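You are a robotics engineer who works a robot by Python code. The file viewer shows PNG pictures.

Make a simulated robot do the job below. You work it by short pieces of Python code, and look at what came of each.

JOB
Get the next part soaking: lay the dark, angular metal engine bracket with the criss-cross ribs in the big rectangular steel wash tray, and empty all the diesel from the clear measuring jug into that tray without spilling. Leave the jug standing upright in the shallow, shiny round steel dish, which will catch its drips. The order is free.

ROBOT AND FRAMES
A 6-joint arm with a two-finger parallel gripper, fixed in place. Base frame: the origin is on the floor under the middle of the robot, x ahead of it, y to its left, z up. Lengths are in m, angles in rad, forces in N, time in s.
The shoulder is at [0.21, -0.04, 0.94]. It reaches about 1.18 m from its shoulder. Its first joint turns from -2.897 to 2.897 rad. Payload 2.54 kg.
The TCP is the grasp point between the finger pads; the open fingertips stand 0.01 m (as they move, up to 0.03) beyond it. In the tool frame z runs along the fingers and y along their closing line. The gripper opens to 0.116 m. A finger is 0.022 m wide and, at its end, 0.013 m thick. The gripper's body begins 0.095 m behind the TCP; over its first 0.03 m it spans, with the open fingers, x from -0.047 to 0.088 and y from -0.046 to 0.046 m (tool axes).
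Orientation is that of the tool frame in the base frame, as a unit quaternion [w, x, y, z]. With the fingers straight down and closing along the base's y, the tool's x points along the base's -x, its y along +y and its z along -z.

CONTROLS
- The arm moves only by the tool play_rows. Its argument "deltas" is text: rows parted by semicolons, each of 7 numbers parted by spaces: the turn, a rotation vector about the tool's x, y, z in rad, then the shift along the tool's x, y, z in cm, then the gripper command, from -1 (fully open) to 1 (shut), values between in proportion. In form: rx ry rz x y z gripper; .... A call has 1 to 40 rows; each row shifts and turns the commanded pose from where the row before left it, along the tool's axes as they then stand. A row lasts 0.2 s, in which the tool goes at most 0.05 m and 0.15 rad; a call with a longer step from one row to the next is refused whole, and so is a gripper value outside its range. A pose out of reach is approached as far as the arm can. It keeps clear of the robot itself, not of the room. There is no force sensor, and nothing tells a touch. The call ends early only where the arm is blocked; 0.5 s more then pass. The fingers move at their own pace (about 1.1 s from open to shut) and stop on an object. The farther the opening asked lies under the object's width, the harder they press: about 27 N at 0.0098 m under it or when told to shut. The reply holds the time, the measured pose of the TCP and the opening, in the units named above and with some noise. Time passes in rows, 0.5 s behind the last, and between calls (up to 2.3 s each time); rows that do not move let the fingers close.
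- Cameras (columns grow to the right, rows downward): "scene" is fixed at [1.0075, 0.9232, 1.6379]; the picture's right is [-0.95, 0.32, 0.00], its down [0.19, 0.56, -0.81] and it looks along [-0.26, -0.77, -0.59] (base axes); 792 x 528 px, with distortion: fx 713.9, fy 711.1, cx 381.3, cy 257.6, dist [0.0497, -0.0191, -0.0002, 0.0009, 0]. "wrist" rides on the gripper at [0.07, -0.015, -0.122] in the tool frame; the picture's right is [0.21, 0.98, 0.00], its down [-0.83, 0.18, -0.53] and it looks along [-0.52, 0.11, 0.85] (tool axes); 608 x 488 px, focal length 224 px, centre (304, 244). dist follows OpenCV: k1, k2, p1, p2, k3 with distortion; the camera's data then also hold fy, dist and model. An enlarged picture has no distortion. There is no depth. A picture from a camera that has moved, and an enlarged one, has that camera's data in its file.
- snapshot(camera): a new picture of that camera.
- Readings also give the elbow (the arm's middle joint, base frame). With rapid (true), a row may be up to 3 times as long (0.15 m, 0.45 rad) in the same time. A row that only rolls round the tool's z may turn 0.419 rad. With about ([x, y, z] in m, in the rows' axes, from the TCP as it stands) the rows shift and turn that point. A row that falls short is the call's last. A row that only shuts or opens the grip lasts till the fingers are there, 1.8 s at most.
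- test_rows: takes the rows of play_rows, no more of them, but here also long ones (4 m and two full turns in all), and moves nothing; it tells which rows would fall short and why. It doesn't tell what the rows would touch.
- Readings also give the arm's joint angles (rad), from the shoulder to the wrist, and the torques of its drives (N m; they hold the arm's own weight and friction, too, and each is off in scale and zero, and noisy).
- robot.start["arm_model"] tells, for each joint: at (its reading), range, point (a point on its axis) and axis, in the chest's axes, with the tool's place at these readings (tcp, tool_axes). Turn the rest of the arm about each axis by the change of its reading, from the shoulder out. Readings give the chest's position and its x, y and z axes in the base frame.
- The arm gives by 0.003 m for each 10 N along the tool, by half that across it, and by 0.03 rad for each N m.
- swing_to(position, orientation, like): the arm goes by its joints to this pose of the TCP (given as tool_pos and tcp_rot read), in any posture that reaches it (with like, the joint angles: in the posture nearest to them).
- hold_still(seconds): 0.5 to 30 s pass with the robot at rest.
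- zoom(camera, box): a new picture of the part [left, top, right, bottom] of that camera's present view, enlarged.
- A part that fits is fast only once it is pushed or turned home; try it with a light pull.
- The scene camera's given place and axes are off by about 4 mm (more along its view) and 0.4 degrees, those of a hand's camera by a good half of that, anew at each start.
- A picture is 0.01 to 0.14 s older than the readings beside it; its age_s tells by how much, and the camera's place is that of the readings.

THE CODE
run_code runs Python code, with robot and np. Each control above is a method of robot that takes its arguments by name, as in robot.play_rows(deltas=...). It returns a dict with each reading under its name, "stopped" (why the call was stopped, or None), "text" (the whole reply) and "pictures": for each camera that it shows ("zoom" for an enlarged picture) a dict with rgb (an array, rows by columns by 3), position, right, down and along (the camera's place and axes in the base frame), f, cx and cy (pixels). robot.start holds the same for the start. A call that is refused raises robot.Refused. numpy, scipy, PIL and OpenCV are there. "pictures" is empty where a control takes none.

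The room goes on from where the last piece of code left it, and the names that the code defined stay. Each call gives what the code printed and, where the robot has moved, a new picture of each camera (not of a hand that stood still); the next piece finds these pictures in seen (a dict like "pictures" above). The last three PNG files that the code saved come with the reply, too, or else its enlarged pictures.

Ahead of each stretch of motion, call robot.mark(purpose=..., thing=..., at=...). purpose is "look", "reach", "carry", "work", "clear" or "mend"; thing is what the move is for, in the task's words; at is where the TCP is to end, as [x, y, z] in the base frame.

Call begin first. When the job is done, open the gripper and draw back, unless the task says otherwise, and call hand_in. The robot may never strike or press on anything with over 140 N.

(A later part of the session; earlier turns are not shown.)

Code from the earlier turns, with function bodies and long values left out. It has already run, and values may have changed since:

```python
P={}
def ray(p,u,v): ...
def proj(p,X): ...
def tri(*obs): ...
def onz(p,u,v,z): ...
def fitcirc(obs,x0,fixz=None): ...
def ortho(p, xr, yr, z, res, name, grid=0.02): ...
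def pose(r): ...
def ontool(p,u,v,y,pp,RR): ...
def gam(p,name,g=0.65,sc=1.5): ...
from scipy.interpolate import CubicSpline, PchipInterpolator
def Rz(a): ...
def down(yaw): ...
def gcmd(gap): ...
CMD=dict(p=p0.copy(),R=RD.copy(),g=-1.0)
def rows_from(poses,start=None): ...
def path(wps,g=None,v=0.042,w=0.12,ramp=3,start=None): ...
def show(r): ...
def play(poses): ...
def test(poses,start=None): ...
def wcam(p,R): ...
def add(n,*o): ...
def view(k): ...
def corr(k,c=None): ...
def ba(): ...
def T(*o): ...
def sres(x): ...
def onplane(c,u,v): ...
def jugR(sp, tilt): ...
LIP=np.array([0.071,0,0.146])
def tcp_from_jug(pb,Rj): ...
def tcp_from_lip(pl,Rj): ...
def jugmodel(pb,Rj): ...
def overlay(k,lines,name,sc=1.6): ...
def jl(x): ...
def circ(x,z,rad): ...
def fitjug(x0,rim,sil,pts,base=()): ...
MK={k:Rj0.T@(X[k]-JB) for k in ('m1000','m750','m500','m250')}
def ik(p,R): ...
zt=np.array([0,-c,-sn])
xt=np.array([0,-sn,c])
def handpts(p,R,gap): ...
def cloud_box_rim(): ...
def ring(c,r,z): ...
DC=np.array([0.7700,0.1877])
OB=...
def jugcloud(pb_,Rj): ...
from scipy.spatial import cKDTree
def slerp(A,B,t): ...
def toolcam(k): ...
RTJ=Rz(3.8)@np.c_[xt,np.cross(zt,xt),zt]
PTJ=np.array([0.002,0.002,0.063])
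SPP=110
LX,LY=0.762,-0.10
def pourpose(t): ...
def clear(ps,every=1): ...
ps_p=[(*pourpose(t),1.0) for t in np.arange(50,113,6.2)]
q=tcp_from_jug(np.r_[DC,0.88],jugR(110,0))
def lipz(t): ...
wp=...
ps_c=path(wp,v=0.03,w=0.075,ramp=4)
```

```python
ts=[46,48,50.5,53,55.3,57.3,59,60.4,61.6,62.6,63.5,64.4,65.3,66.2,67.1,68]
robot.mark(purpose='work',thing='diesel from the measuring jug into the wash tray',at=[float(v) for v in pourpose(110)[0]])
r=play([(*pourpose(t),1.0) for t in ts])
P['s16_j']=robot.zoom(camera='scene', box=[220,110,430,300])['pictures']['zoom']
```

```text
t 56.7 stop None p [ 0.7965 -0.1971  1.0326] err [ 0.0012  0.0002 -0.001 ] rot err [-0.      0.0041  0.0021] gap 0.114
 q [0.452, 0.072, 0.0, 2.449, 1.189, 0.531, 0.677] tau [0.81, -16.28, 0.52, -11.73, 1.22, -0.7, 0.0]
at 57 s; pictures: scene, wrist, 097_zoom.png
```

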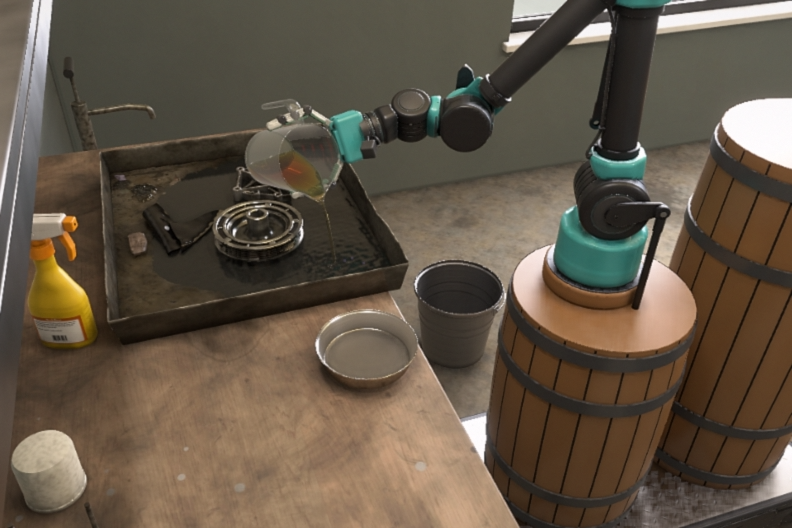

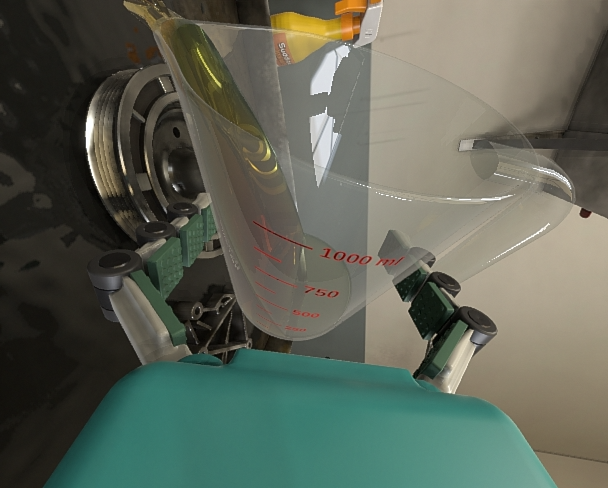

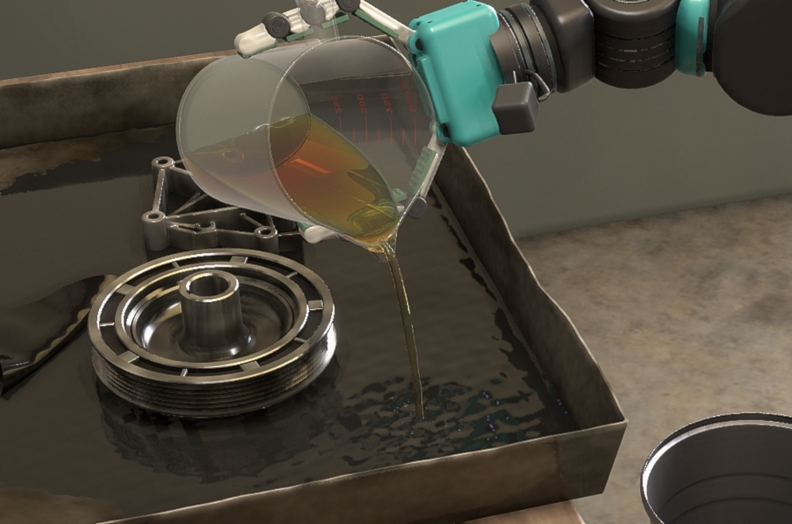

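```python
ts=list(np.arange(68.8,82.1,0.85))+[83,84.3,85.8,87.6,89.6,92,94.6,97.4,100.2,103,105.5,107.5,109,110]
r=play([(*pourpose(t),1.0) for t in ts])
P['s17_j']=robot.zoom(camera='scene', box=[220,110,430,300])['pictures']['zoom']
r=robot.hold_still(seconds=2.5);show(r)
P['s18_j']=robot.zoom(camera='scene', box=[240,120,400,290])['pictures']['zoom']
P['w18_j']=robot.zoom(camera='wrist', box=[90,0,430,350])['pictures']['zoom']
```

```text
t 65.5 stop None p [ 0.7799 -0.1522  1.0606] err [ 0.0012 -0.0004 -0.0007] rot err [ 0.0008 -0.0007 -0.0003] gap 0.114
 q [0.33, 0.079, 0.0, 2.588, 1.752, 0.335, -0.524] tau [1.25, -14.55, 0.19, -10.06, 0.66, 0.54, 0.0]
t 68.0 stop None p [ 0.7801 -0.1523  1.0606] err [ 0.0014 -0.0005 -0.0007] rot err [ 0.0008 -0.0007 -0.0003] gap 0.114
 q [0.33, 0.08, 0.0, 2.588, 1.752, 0.335, -0.522] tau [0.46, -15.48, 0.2, -10.6, 0.61, 0.49, 0.04]
at 68 s; pictures: scene, wrist, 100_zoom.png, 102_zoom.png, 103_zoom.png
```

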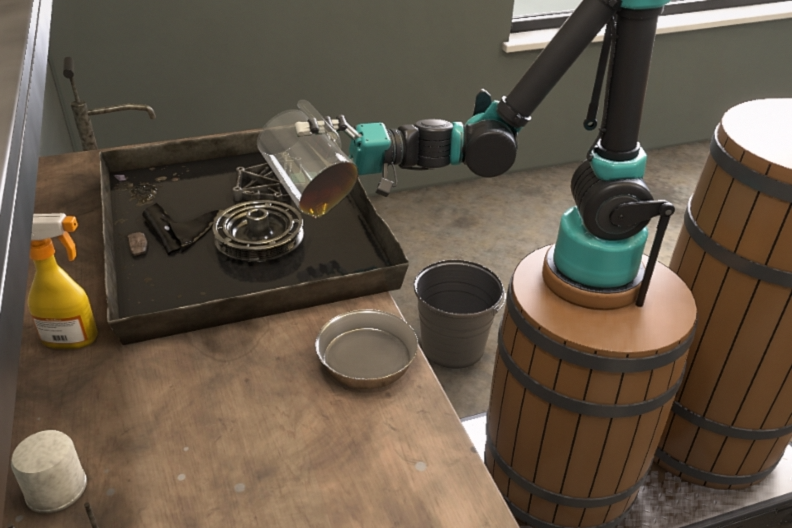

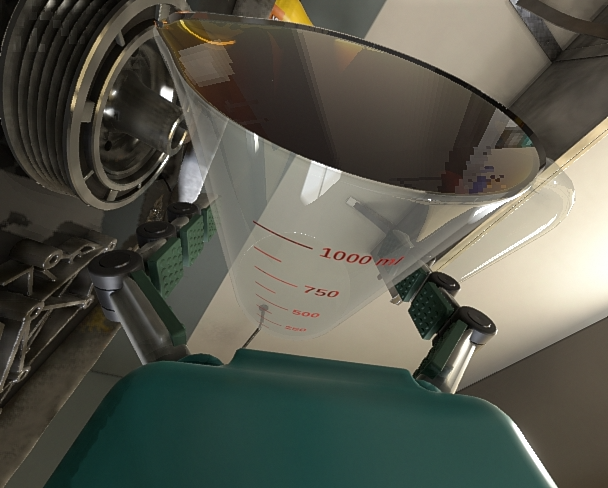

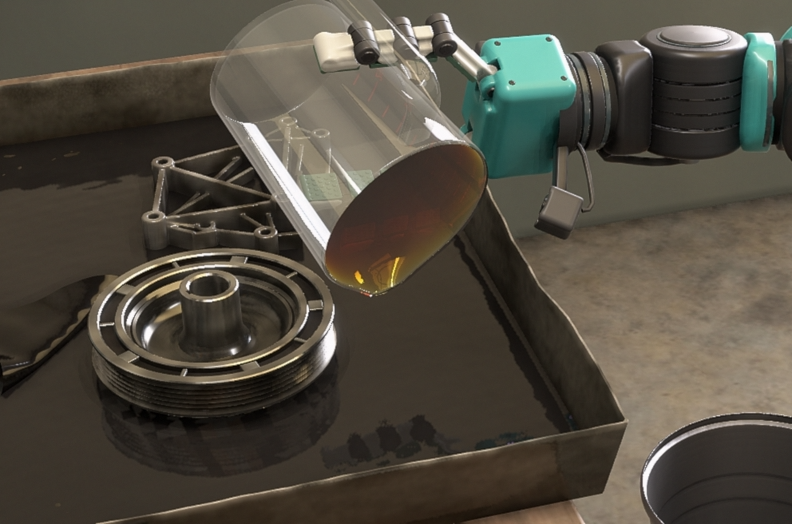

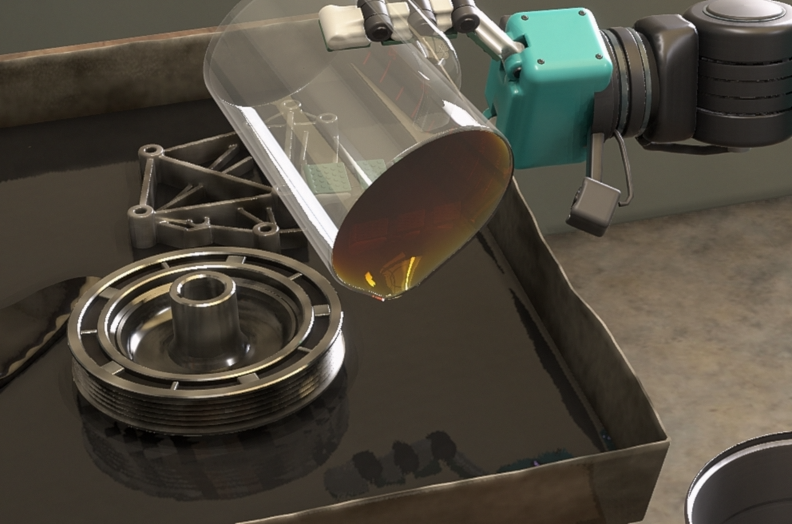

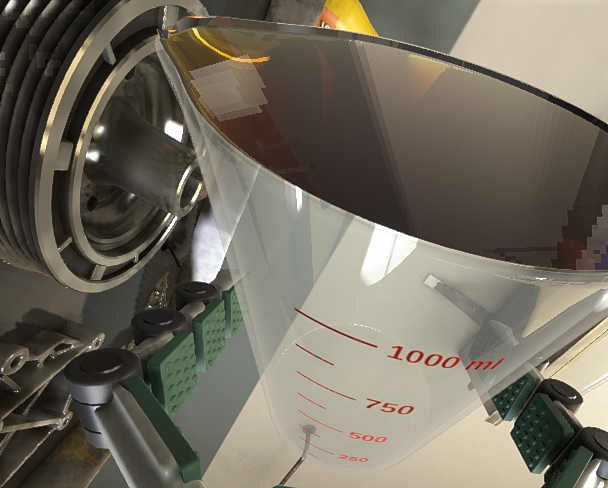

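```python
P['s19_j']=robot.zoom(camera='scene', box=[280,150,380,280])['pictures']['zoom']
P['w19_j']=robot.zoom(camera='wrist', box=[110,0,260,120])['pictures']['zoom']
# way back and down into the dish, checked only
for sp in (116,120,124):
    q=tcp_from_jug(np.r_[DC,0.88],jugR(sp,0));clear([(*q,1.0)])
    h=q[1][:,2].copy();h[2]=0;h/=np.linalg.norm(h)
    for dd in (0.03,0.07,0.1):
        p_=q[0]-dd*h+[0,0,max(0,dd-0.02)*0.4];H=handpts(p_,q[1],0.116)
        print('   back',dd,{k:round(float(cKDTree(C).query(H)[0].min()),3) for k,C in OB.items()},ik(p_,q[1]).round(2))
```

```text
0 [0.767 0.189 0.943] lip [0.739 0.252 1.026] zmin 0.880 {'tilt': 0, 'rim': 0.02, 'dish': 0.01, 'pul': 0.176, 'br': 0.349} [-0.31  0.2   2.66  0.53  0.41  2.58]
   back 0.03 {'rim': 0.018, 'dish': 0.013, 'pul': 0.19, 'br': 0.341} [-0.29  0.14  2.66  0.56  0.42  2.54]
   back 0.07 {'rim': 0.02, 'dish': 0.032, 'pul': 0.19, 'br': 0.332} [-0.26  0.01  2.6   0.62  0.43  2.48]
   back 0.1 {'rim': 0.029, 'dish': 0.055, 'pul': 0.193, 'br': 0.327} [-0.23 -0.11  2.53  0.66  0.45  2.43]
0 [0.767 0.188 0.943] lip [0.734 0.249 1.026] zmin 0.880 {'tilt': 0, 'rim': 0.014, 'dish': 0.01, 'pul': 0.178, 'br': 0.336} [-0.27  0.21  2.65  0.72  0.47  2.36]
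   back 0.03 {'rim': 0.01, 'dish': 0.013, 'pul': 0.184, 'br': 0.334} [-0.24  0.15  2.66  0.76  0.49  2.32]
   back 0.07 {'rim': 0.01, 'dish': 0.032, 'pul': 0.184, 'br': 0.324} [-0.19  0.02  2.6   0.81  0.52  2.26]
   back 0.1 {'rim': 0.028, 'dish': 0.055, 'pul': 0.185, 'br': 0.318} [-0.15 -0.09  2.54  0.86  0.55  2.2 ]
0 [0.767 0.188 0.943] lip [0.73  0.247 1.026] zmin 0.880 {'tilt': 0, 'rim': 0.012, 'dish': 0.01, 'pul': 0.18, 'br': 0.321} [-0.23  0.22  2.65  0.86  0.55  2.21]
   back 0.03 {'rim': 0.004, 'dish': 0.013, 'pul': 0.178, 'br': 0.318} [-0.19  0.16  2.65  0.89  0.58  2.16]
   back 0.07 {'rim': 0.011, 'dish': 0.032, 'pul': 0.177, 'br': 0.318} [-0.13  0.04  2.6   0.94  0.62  2.1 ]
   back 0.1 {'rim': 0.027, 'dish': 0.055, 'pul': 0.177, 'br': 0.309} [-0.08 -0.06  2.54  0.98  0.66  2.06]
at 68 s; pictures: 105_zoom.png, 106_zoom.png
```

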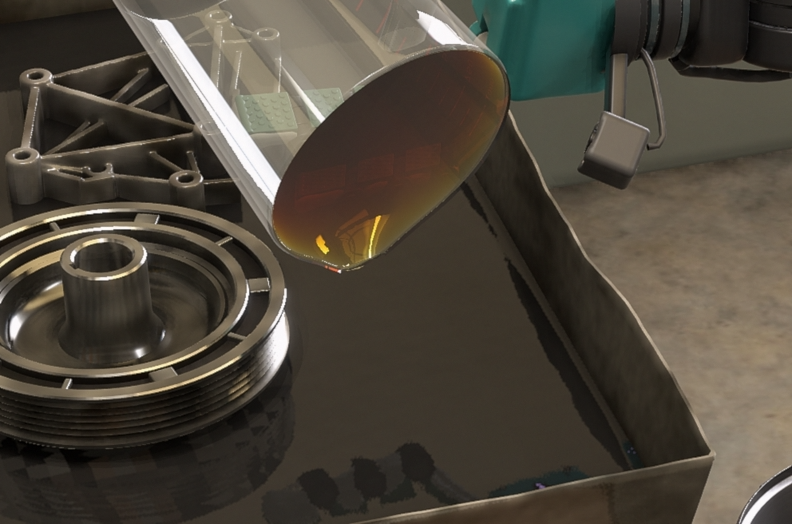

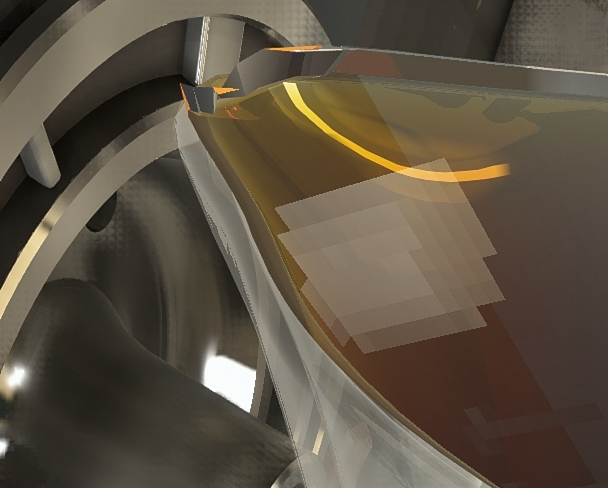

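```python
ts=[108.5,105,100,94,87,80,73,66,59,53,48,45]
robot.mark(purpose='work',thing='measuring jug',at=[float(v) for v in pourpose(45)[0]])
r=play([(*pourpose(t),1.0) for t in ts])
P['s20_j']=robot.zoom(camera='scene', box=[230,85,370,215])['pictures']['zoom']
P['w20_j']=robot.zoom(camera='wrist', box=[170,150,400,360])['pictures']['zoom']
```

```text
t 70.7 stop None p [ 0.7974 -0.2026  1.033 ] err [ 0.0005 -0.0009 -0.0021] rot err [-0.0028  0.0036  0.0014] gap 0.114
 q [0.501, 0.054, 0.0, 2.351, 1.103, 0.696, 1.11] tau [0.01, -17.2, -0.12, -12.59, 1.22, -0.78, 0.06]
at 71 s; pictures: scene, wrist, 108_zoom.png, 109_zoom.png
```

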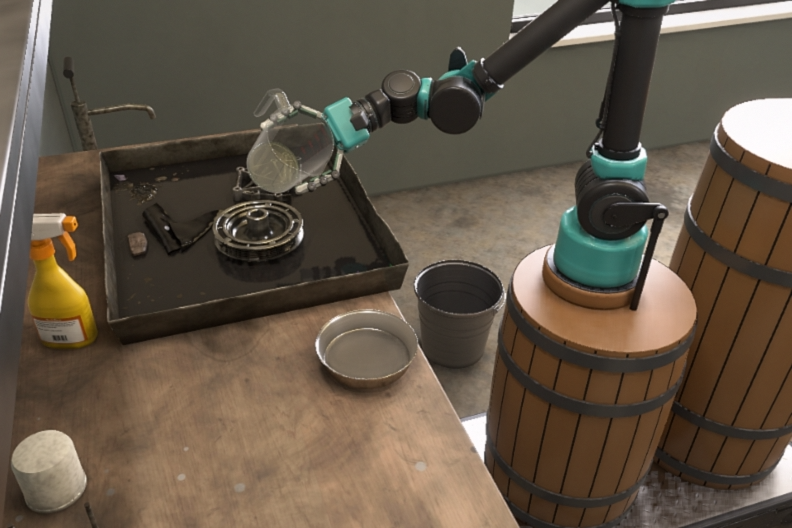

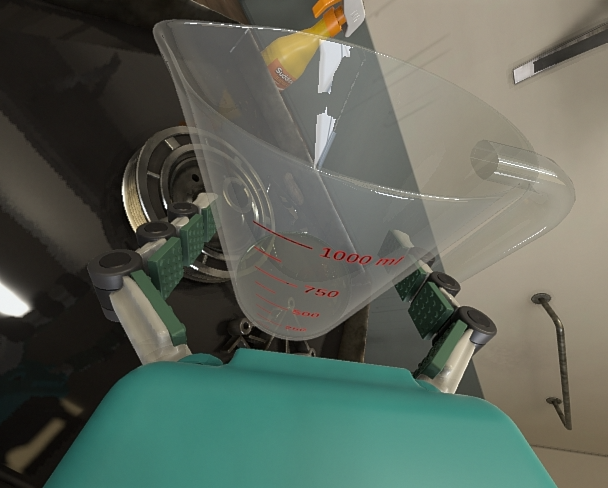

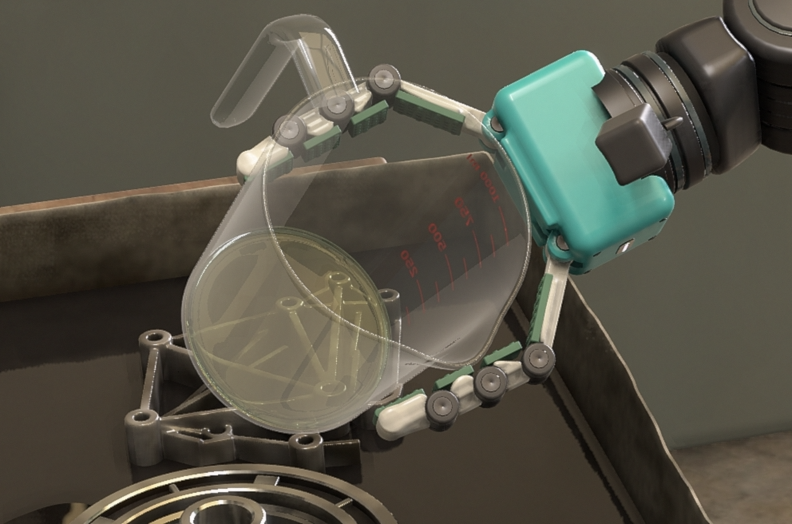

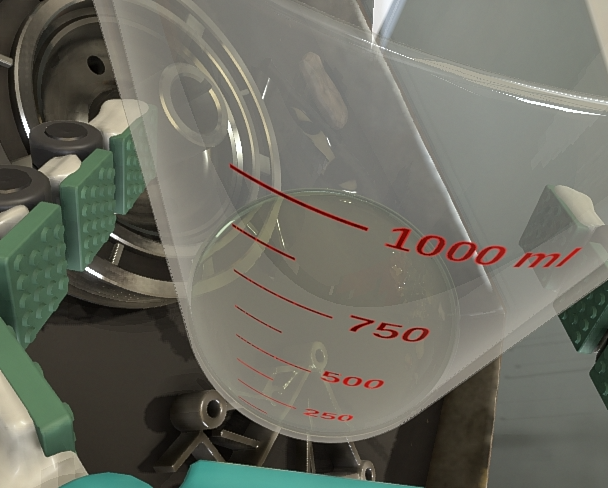

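```python
SPD=114
wp=[tcp_from_lip((.765,-.04,1.125),jugR(112,10)),tcp_from_jug(np.array([.778,.07,.995]),jugR(SPD,0)),tcp_from_jug(np.r_[DC+[0,-.012],.97],jugR(SPD,0)),tcp_from_jug(np.r_[DC,.93],jugR(SPD,0))]
ps_d=path(wp,v=0.035,w=0.11,ramp=3)
clear(ps_d,every=2)
robot.mark(purpose='carry',thing='measuring jug',at=[float(v) for v in tcp_from_jug(np.r_[DC,.88],jugR(SPD,0))[0]])
r=play(ps_d)
P['s21_j']=robot.zoom(camera='scene', box=[270,210,470,400])['pictures']['zoom']
P['w21_j']=robot.zoom(camera='wrist', box=[150,130,450,370])['pictures']['zoom']
```

```text
0 [ 0.797 -0.201  1.036] lip [ 0.762 -0.1    1.048] zmin 0.957 {'tilt': 44, 'rim': 0.068, 'dish': 0.248, 'pul': 0.027, 'br': 0.06} [0.51 0.06 2.35 1.11 0.71 1.12]
2 [ 0.797 -0.193  1.041] lip [ 0.762 -0.094  1.067] zmin 0.962 {'tilt': 36, 'rim': 0.076, 'dish': 0.255, 'pul': 0.028, 'br': 0.072} [0.51 0.04 2.31 1.1  0.76 1.26]
4 [ 0.796 -0.171  1.048] lip [ 0.763 -0.08   1.096] zmin 0.971 {'tilt': 24, 'rim': 0.087, 'dish': 0.242, 'pul': 0.028, 'br': 0.09} [0.49 0.03 2.27 1.1  0.83 1.46]
6 [ 0.794 -0.128  1.055] lip [ 0.765 -0.049  1.122] zmin 0.983 {'tilt': 12, 'rim': 0.098, 'dish': 0.209, 'pul': 0.045, 'br': 0.111} [ 0.44 -0.    2.24  1.1   0.87  1.67]
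8 [ 0.789 -0.061  1.057] lip [0.762 0.009 1.134] zmin 0.990 {'tilt': 5, 'rim': 0.083, 'dish': 0.149, 'pul': 0.066, 'br': 0.148} [ 0.31 -0.05  2.23  1.07  0.81  1.84]
10 [0.782 0.006 1.058] lip [0.755 0.071 1.139] zmin 0.994 {'tilt': 1, 'rim': 0.052, 'dish': 0.096, 'pul': 0.082, 'br': 0.197} [ 0.16 -0.09  2.23  1.02  0.71  1.98]
12 [0.775 0.072 1.058] lip [0.749 0.136 1.141] zmin 0.995 {'tilt': 0, 'rim': 0.053, 'dish': 0.076, 'pul': 0.109, 'br': 0.256} [-0.01 -0.12  2.23  0.9   0.58  2.16]
14 [0.77  0.139 1.049] lip [0.743 0.203 1.132] zmin 0.986 {'tilt': 0, 'rim': 0.058, 'dish': 0.067, 'pul': 0.15, 'br': 0.315} [-0.2  -0.1   2.26  0.67  0.45  2.43]
16 [0.767 0.185 1.015] lip [0.741 0.249 1.098] zmin 0.952 {'tilt': 0, 'rim': 0.049, 'dish': 0.039, 'pul': 0.178, 'br': 0.351} [-0.32  0.    2.38  0.43  0.39  2.69]
18 [0.767 0.189 0.993] lip [0.741 0.253 1.076] zmin 0.930 {'tilt': 0, 'rim': 0.042, 'dish': 0.028, 'pul': 0.178, 'br': 0.352} [-0.33  0.06  2.46  0.4   0.38  2.71]
t 75.0 stop None p [0.768  0.1891 0.9924] err [ 0.0006  0.0004 -0.0006] rot err [-0.0004  0.0022  0.0005] gap 0.114
 q [-0.332, 0.058, 0.0, 2.461, 0.4, 0.384, 2.716] tau [0.81, -17.18, 0.24, -11.8, 0.07, -1.65, 0.08]
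at 75 s; pictures: scene, wrist, 112_zoom.png, 113_zoom.png
```

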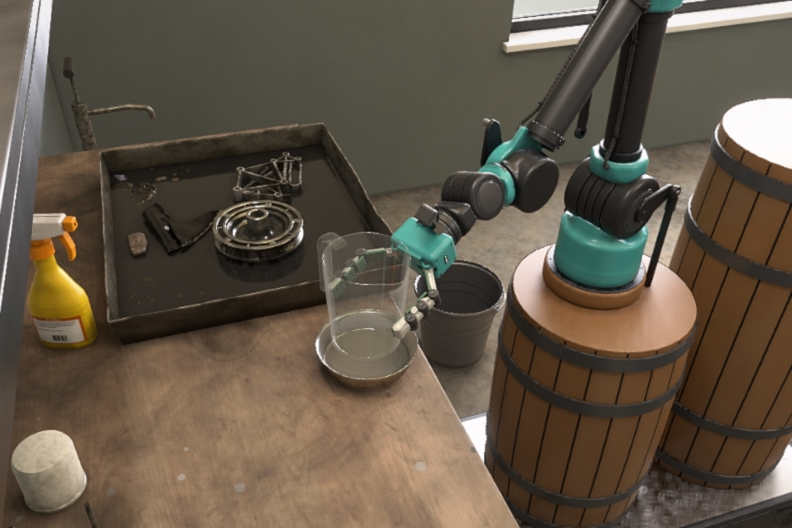

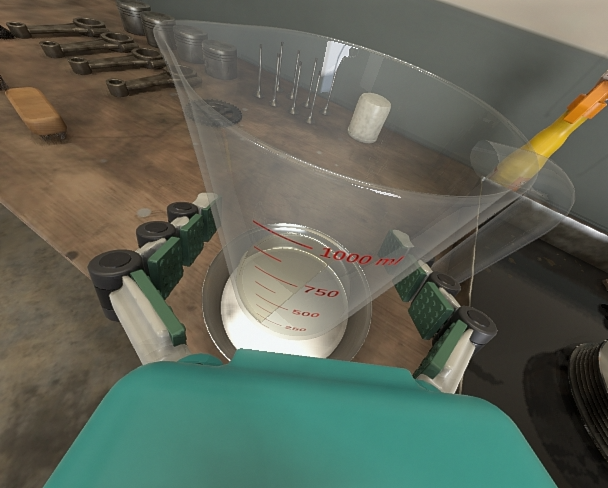

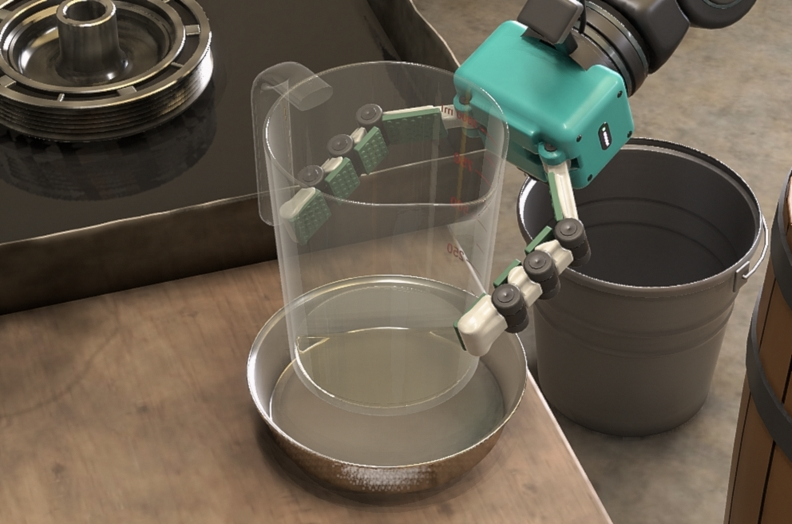

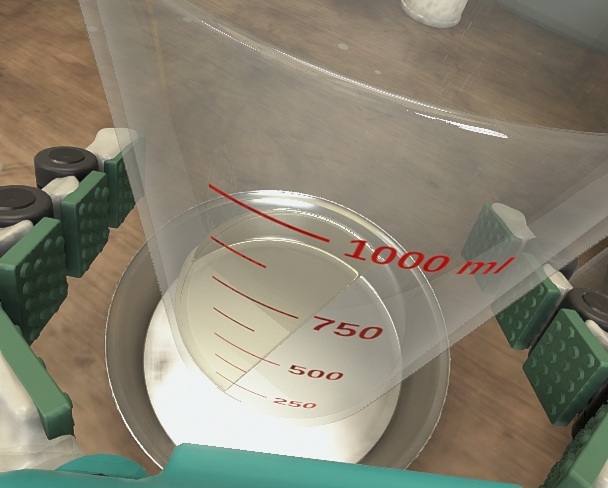

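```python
P['w21']=seen['wrist'];P['s21']=seen['scene']
Rj=CMD['R']@RTJ.T;pbj=CMD['p']-Rj@PTJ
L_=jugmodel(pbj,Rj)+[ring(DC,.075,.9185)]
overlay('s21_j',L_,'a.png',1.3);overlay('w21_j',L_,'b.png',1.5)
print(fitcirc([(corr('w21_j'),[(105,345),(125,268),(180,212),(260,190),(350,212),(420,275),(450,360),(430,440),(130,430)]),(corr('s21_j'),[(247,370),(270,318),(330,284),(390,275),(525,365),(500,425),(440,460),(380,466),(300,446)])],[.77,.187,.918,.075]))
```

```text
(array([0.7712, 0.1861, 0.9167, 0.075 ]), np.float64(0.002803777496426782))
at 75 s; pictures: a.png, b.png
```

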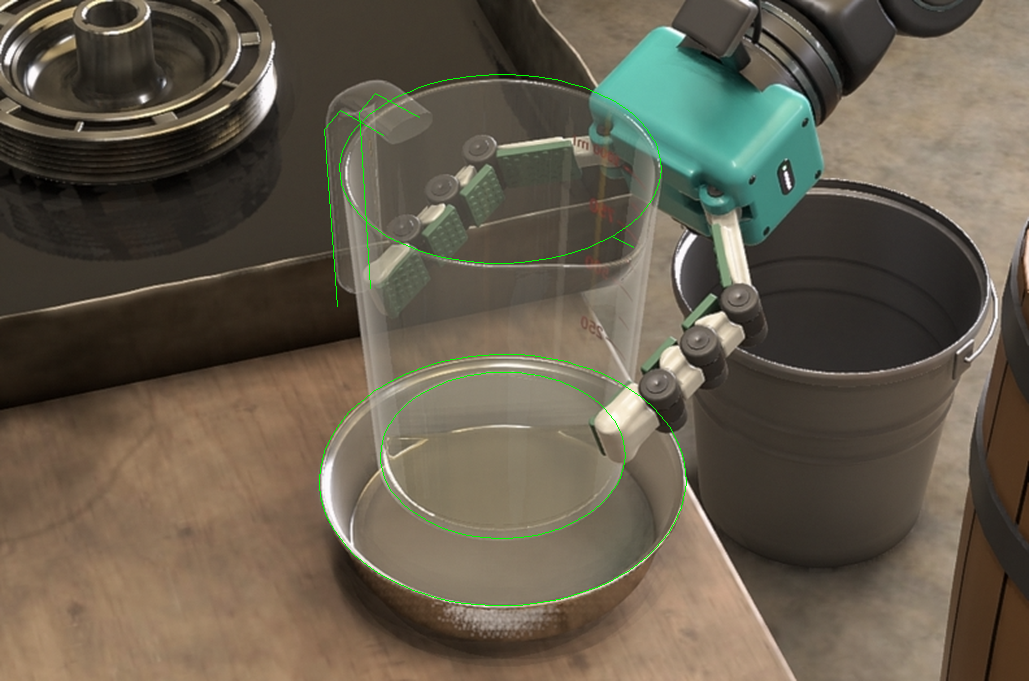

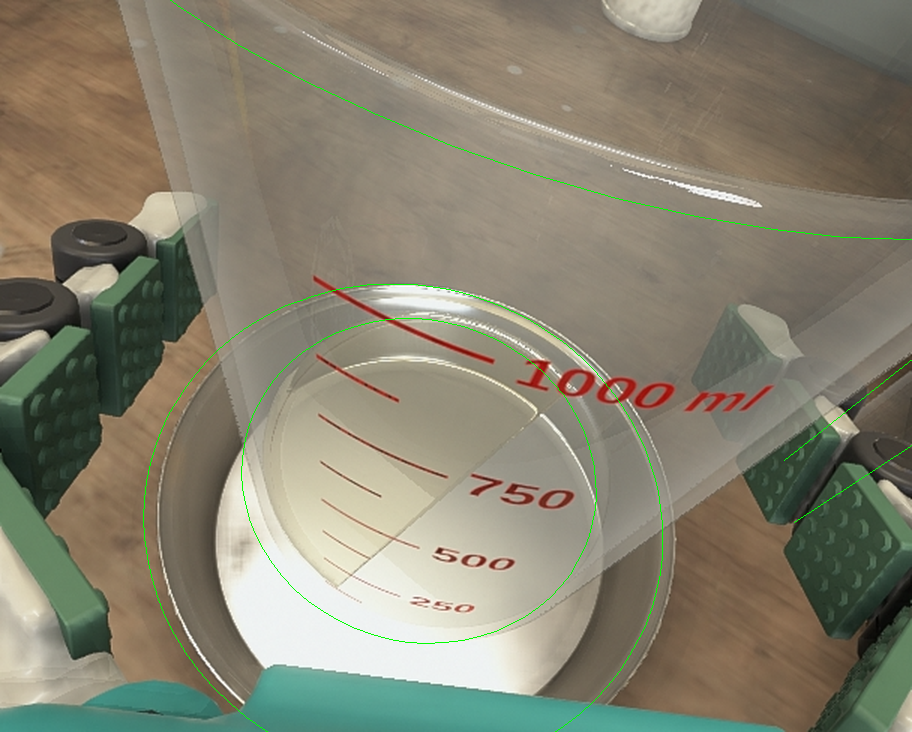

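```python
h=CMD['R'][:,2].copy();h[2]=0;h/=np.linalg.norm(h)
pd_=CMD['p']+0.0015*h;Rd=CMD['R'].copy()
r=play(path([((pd_[0],pd_[1],0.944),Rd)],v=0.012,ramp=3))
for z in (0.942,0.940):
    if r['joint torques'][5]>-1.0 or r['stopped']: break
    r=play([(np.array([pd_[0],pd_[1],z]),Rd,1.0)])
P['s22_j']=robot.zoom(camera='scene', box=[280,240,470,410])['pictures']['zoom']
```

```text
t 76.9 stop None p [0.7679 0.1906 0.947 ] err [-0.0008  0.0012  0.003 ] rot err [-0.0009 -0.0008  0.0022] gap 0.1124
 q [-0.332, 0.192, 0.0, 2.637, 0.407, 0.38, 2.707] tau [1.16, -16.05, 0.12, -5.91, -0.93, 2.25, 0.14]
at 77 s; pictures: scene, wrist, 116_zoom.png
```

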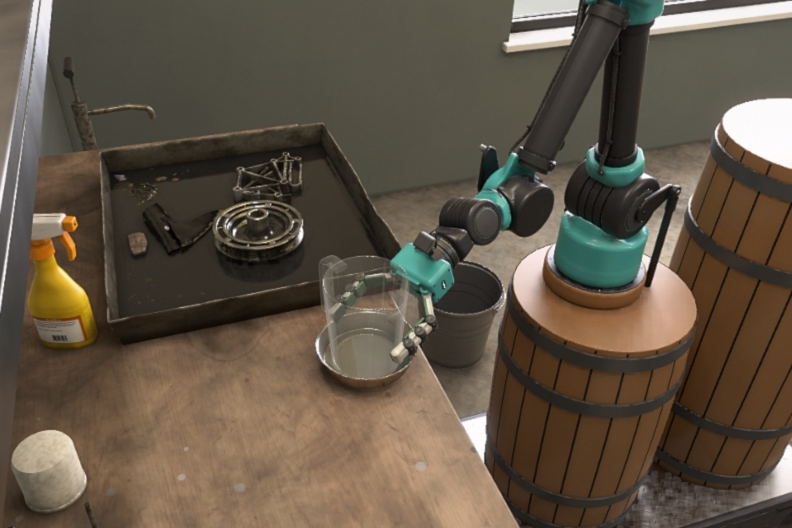

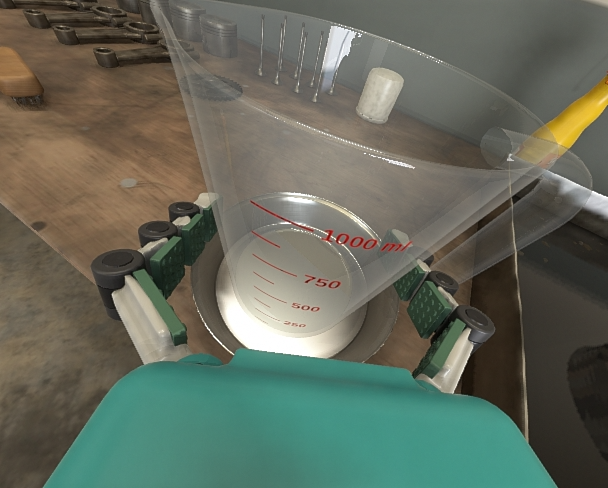

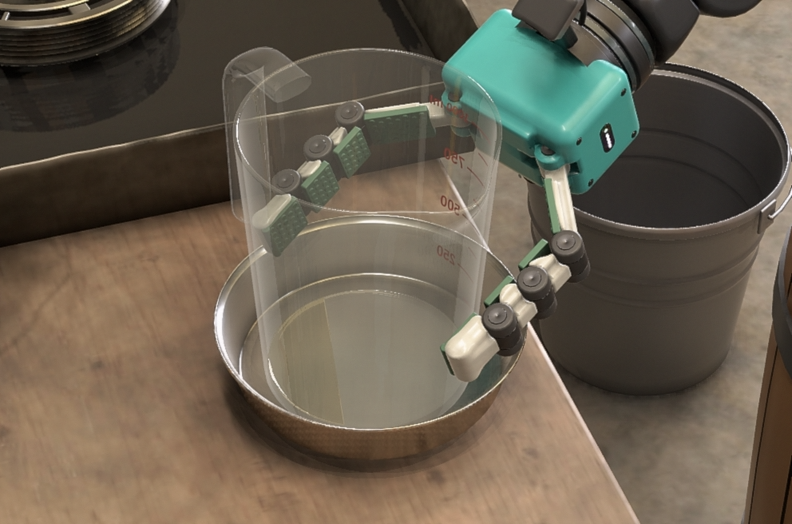

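```python
P['w22']=seen['wrist'];P['s22']=seen['scene']
P['w22_j']=robot.zoom(camera='wrist', box=[150,130,450,370])['pictures']['zoom']
x22=fitjug([0.771,0.188,0.889,114,0,0],[('s22_j',[(370,48),(310,57),(255,90),(236,135),(430,57),(485,88),(503,130),(260,183),(320,208)]),('w22',[(200,75),(250,112),(320,145),(400,165),(480,170)])],
   [('s22_j',[(243,200),(259,340),(494,220),(487,285)]),('w22',[(195,130),(212,210),(229,295),(480,205),(420,254),(350,312)])],
   [('w22',MK['m1000'],(312,228)),('w22',MK['m750'],(298,276)),('w22',MK['m500'],(288,304)),('w22',MK['m250'],(281,323))],
   [('w22',[(255,327),(290,337),(325,332)])])
overlay('s22_j',jl(x22),'a.png',1.3);overlay('w22_j',jl(x22),'b.png',1.5)
```

```text
fit [  0.7711   0.1923   0.8913 116.2399  -0.019    0.6697] max 10.7 rms 3.2
at 77 s; pictures: a.png, b.png
```

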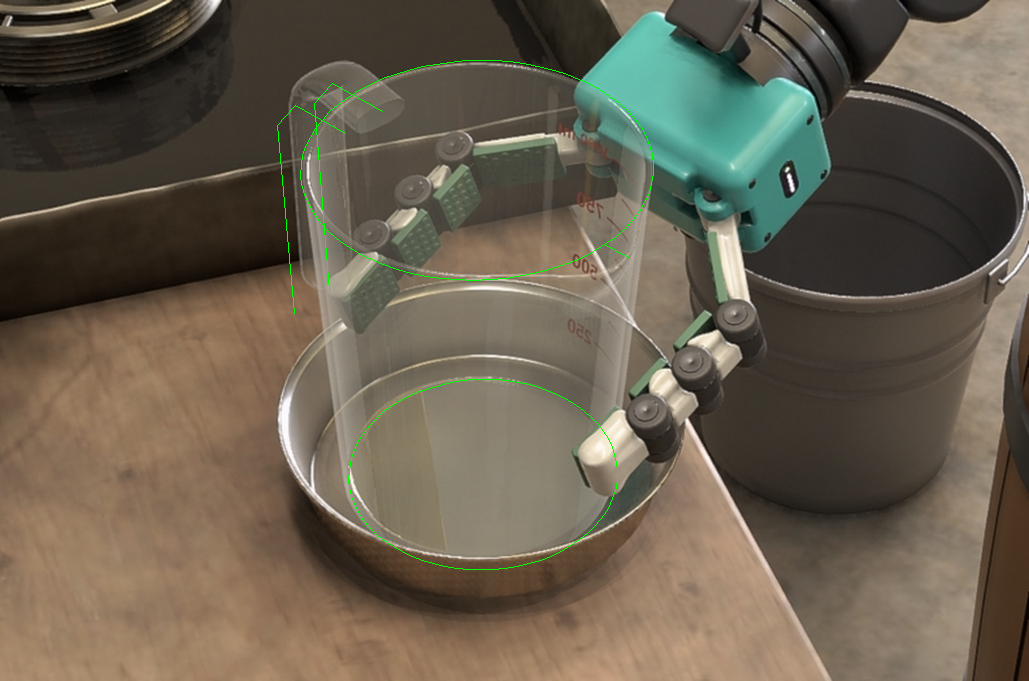

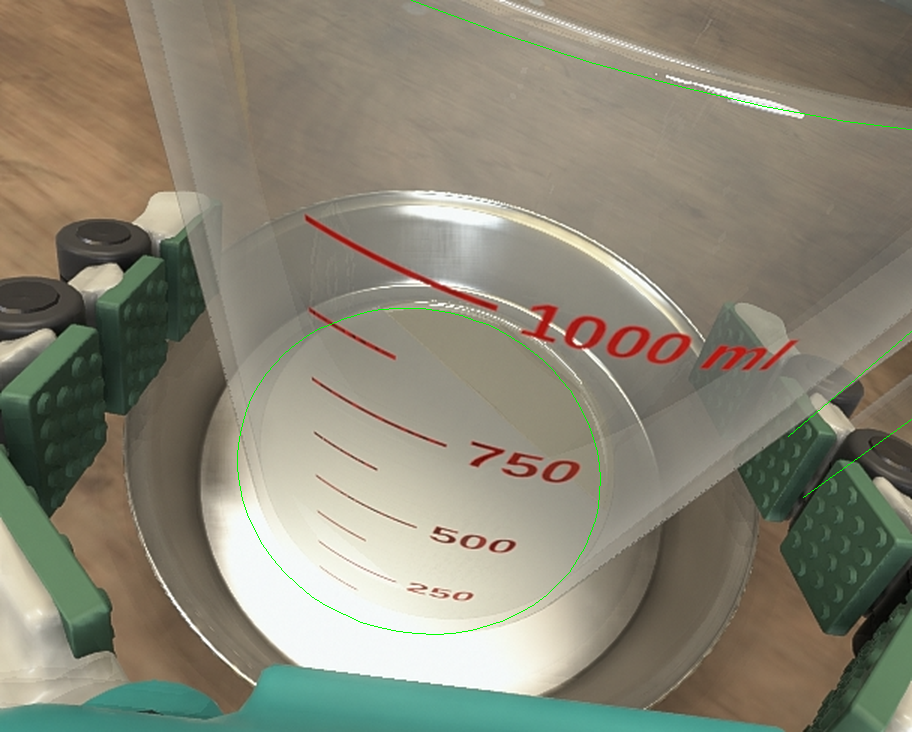

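```python
p_=CMD['p'].copy();zu=np.array([0,0,1.])
fin=p_-0.14*h+0.085*zu
ps_b=path([(p_-0.03*h+0.002*zu,Rd),(p_-0.075*h+0.025*zu,Rd),(fin,Rd)],g=-1.0,v=0.024,ramp=4)
for p,R,g in ps_b:
    H=handpts(p,R,0.116);print(p.round(3),{k:round(float(cKDTree(C).query(H)[0].min()),3) for k,C in OB.items()},ik(p,R).round(2))
robot.mark(purpose='clear',thing='measuring jug',at=[float(v) for v in fin])
r=play([(p_,Rd,-1.0)])
if r['finger_gap']>0.115: r=play(ps_b)
P['s23_j']=robot.zoom(camera='scene', box=[280,240,470,410])['pictures']['zoom']
P['s23_t']=robot.zoom(camera='scene', box=[80,100,440,360])['pictures']['zoom']
P['w23_j']=robot.zoom(camera='wrist', box=[170,60,450,330])['pictures']['zoom']
```

```text
[0.766 0.188 0.944] {'rim': 0.026, 'dish': 0.011, 'pul': 0.193, 'br': 0.352} [-0.33  0.2   2.65  0.41  0.38  2.71]
[0.759 0.184 0.944] {'rim': 0.027, 'dish': 0.011, 'pul': 0.193, 'br': 0.35} [-0.32  0.18  2.66  0.41  0.38  2.7 ]
[0.748 0.178 0.945] {'rim': 0.025, 'dish': 0.012, 'pul': 0.192, 'br': 0.346} [-0.32  0.16  2.66  0.43  0.39  2.68]
[0.732 0.17  0.949] {'rim': 0.024, 'dish': 0.016, 'pul': 0.192, 'br': 0.341} [-0.31  0.11  2.66  0.45  0.39  2.66]
[0.715 0.161 0.959] {'rim': 0.023, 'dish': 0.026, 'pul': 0.193, 'br': 0.337} [-0.3   0.04  2.62  0.47  0.39  2.64]
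[0.699 0.153 0.971] {'rim': 0.032, 'dish': 0.041, 'pul': 0.195, 'br': 0.336} [-0.29 -0.04  2.56  0.49  0.4   2.61]
[0.684 0.145 0.984] {'rim': 0.039, 'dish': 0.059, 'pul': 0.199, 'br': 0.335} [-0.28 -0.13  2.49  0.52  0.4   2.59]
[0.67  0.137 0.998] {'rim': 0.049, 'dish': 0.078, 'pul': 0.205, 'br': 0.337} [-0.26 -0.23  2.4   0.54  0.41  2.56]
[0.659 0.131 1.011] {'rim': 0.058, 'dish': 0.096, 'pul': 0.212, 'br': 0.339} [-0.25 -0.31  2.32  0.57  0.42  2.54]
[0.651 0.127 1.021] {'rim': 0.066, 'dish': 0.109, 'pul': 0.217, 'br': 0.341} [-0.24 -0.37  2.26  0.58  0.42  2.52]
[0.646 0.125 1.027] {'rim': 0.072, 'dish': 0.116, 'pul': 0.221, 'br': 0.343} [-0.24 -0.41  2.22  0.59  0.42  2.51]
[0.645 0.124 1.029] {'rim': 0.074, 'dish': 0.119, 'pul': 0.222, 'br': 0.343} [-0.24 -0.42  2.21  0.59  0.43  2.5 ]
t 77.7 stop None p [0.7689 0.1902 0.9435] err [ 0.0002  0.0008 -0.0005] rot err [ 0.0018 -0.0001  0.0017] gap 0.116
 q [-0.33, 0.204, 0.0, 2.655, 0.414, 0.38, 2.7] tau [0.59, -18.87, -0.07, -9.57, 0.11, -1.34, 0.09]
t 80.6 stop None p [0.646  0.1246 1.0282] err [ 0.0012  0.0005 -0.0008] rot err [ 0.0002 -0.0005  0.0006] gap 0.116
 q [-0.237, -0.414, 0.0, 2.208, 0.6, 0.426, 2.498] tau [0.99, -3.64, -0.14, -13.69, 0.4, -1.35, -0.02]
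at 81 s; pictures: scene, wrist, 121_zoom.png, 122_zoom.png, 123_zoom.png
```

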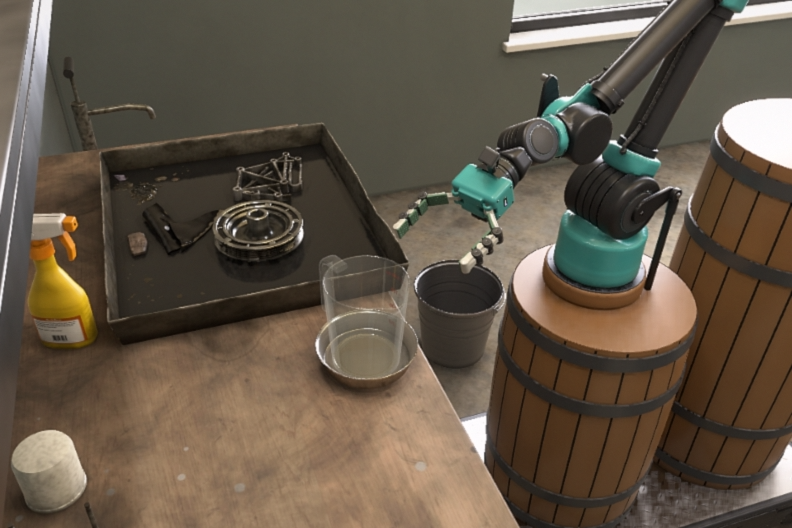

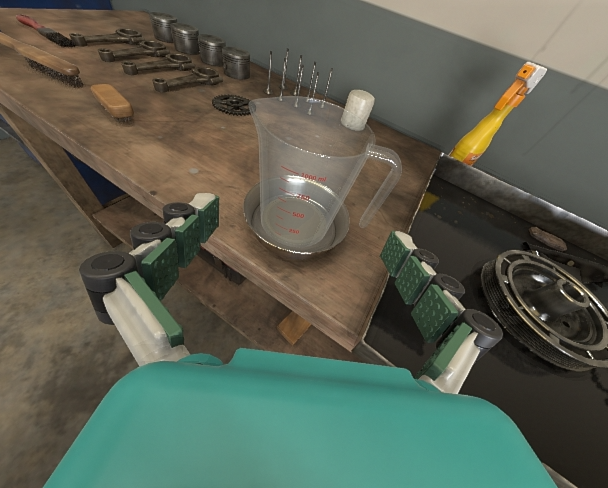

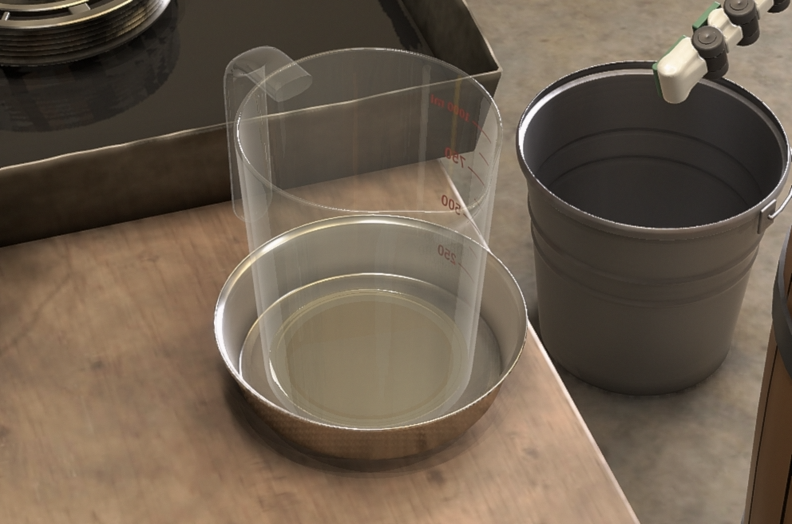

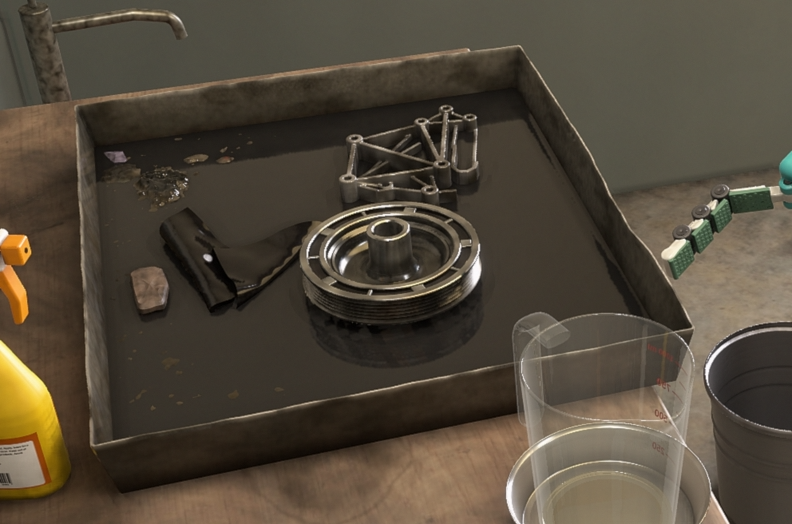

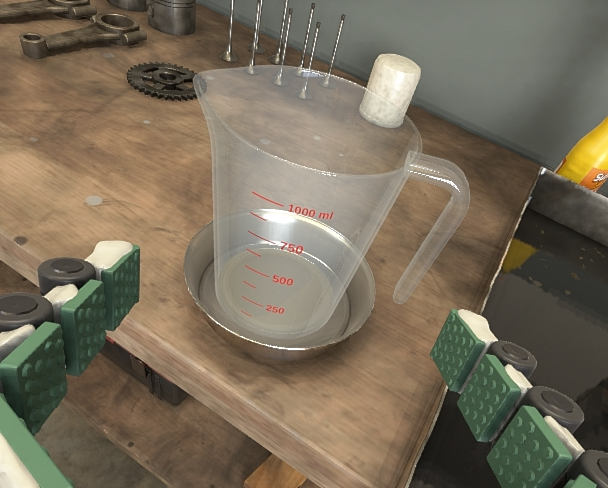

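```python
_=robot.zoom(camera='scene', box=[300,370,540,528])
_=robot.zoom(camera='wrist', box=[0,60,260,300])
```

```text
at 81 s; pictures: 125_zoom.png, 126_zoom.png
```

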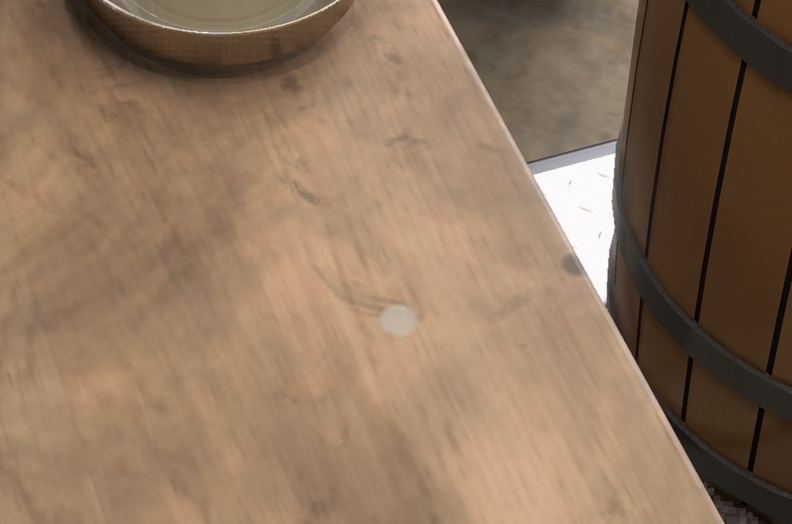

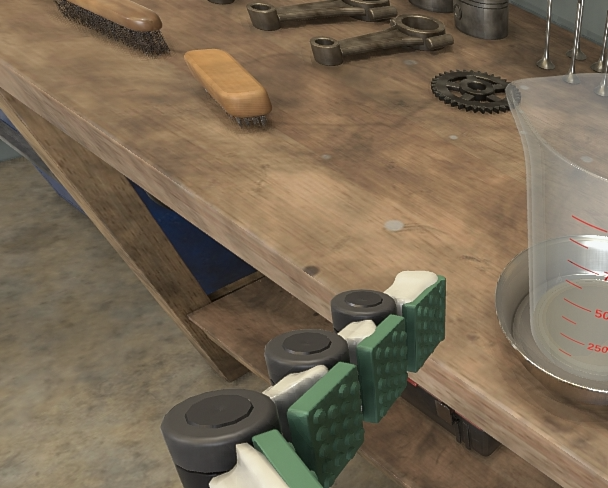

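Request:
hand_in()

```text
Handed in.
```

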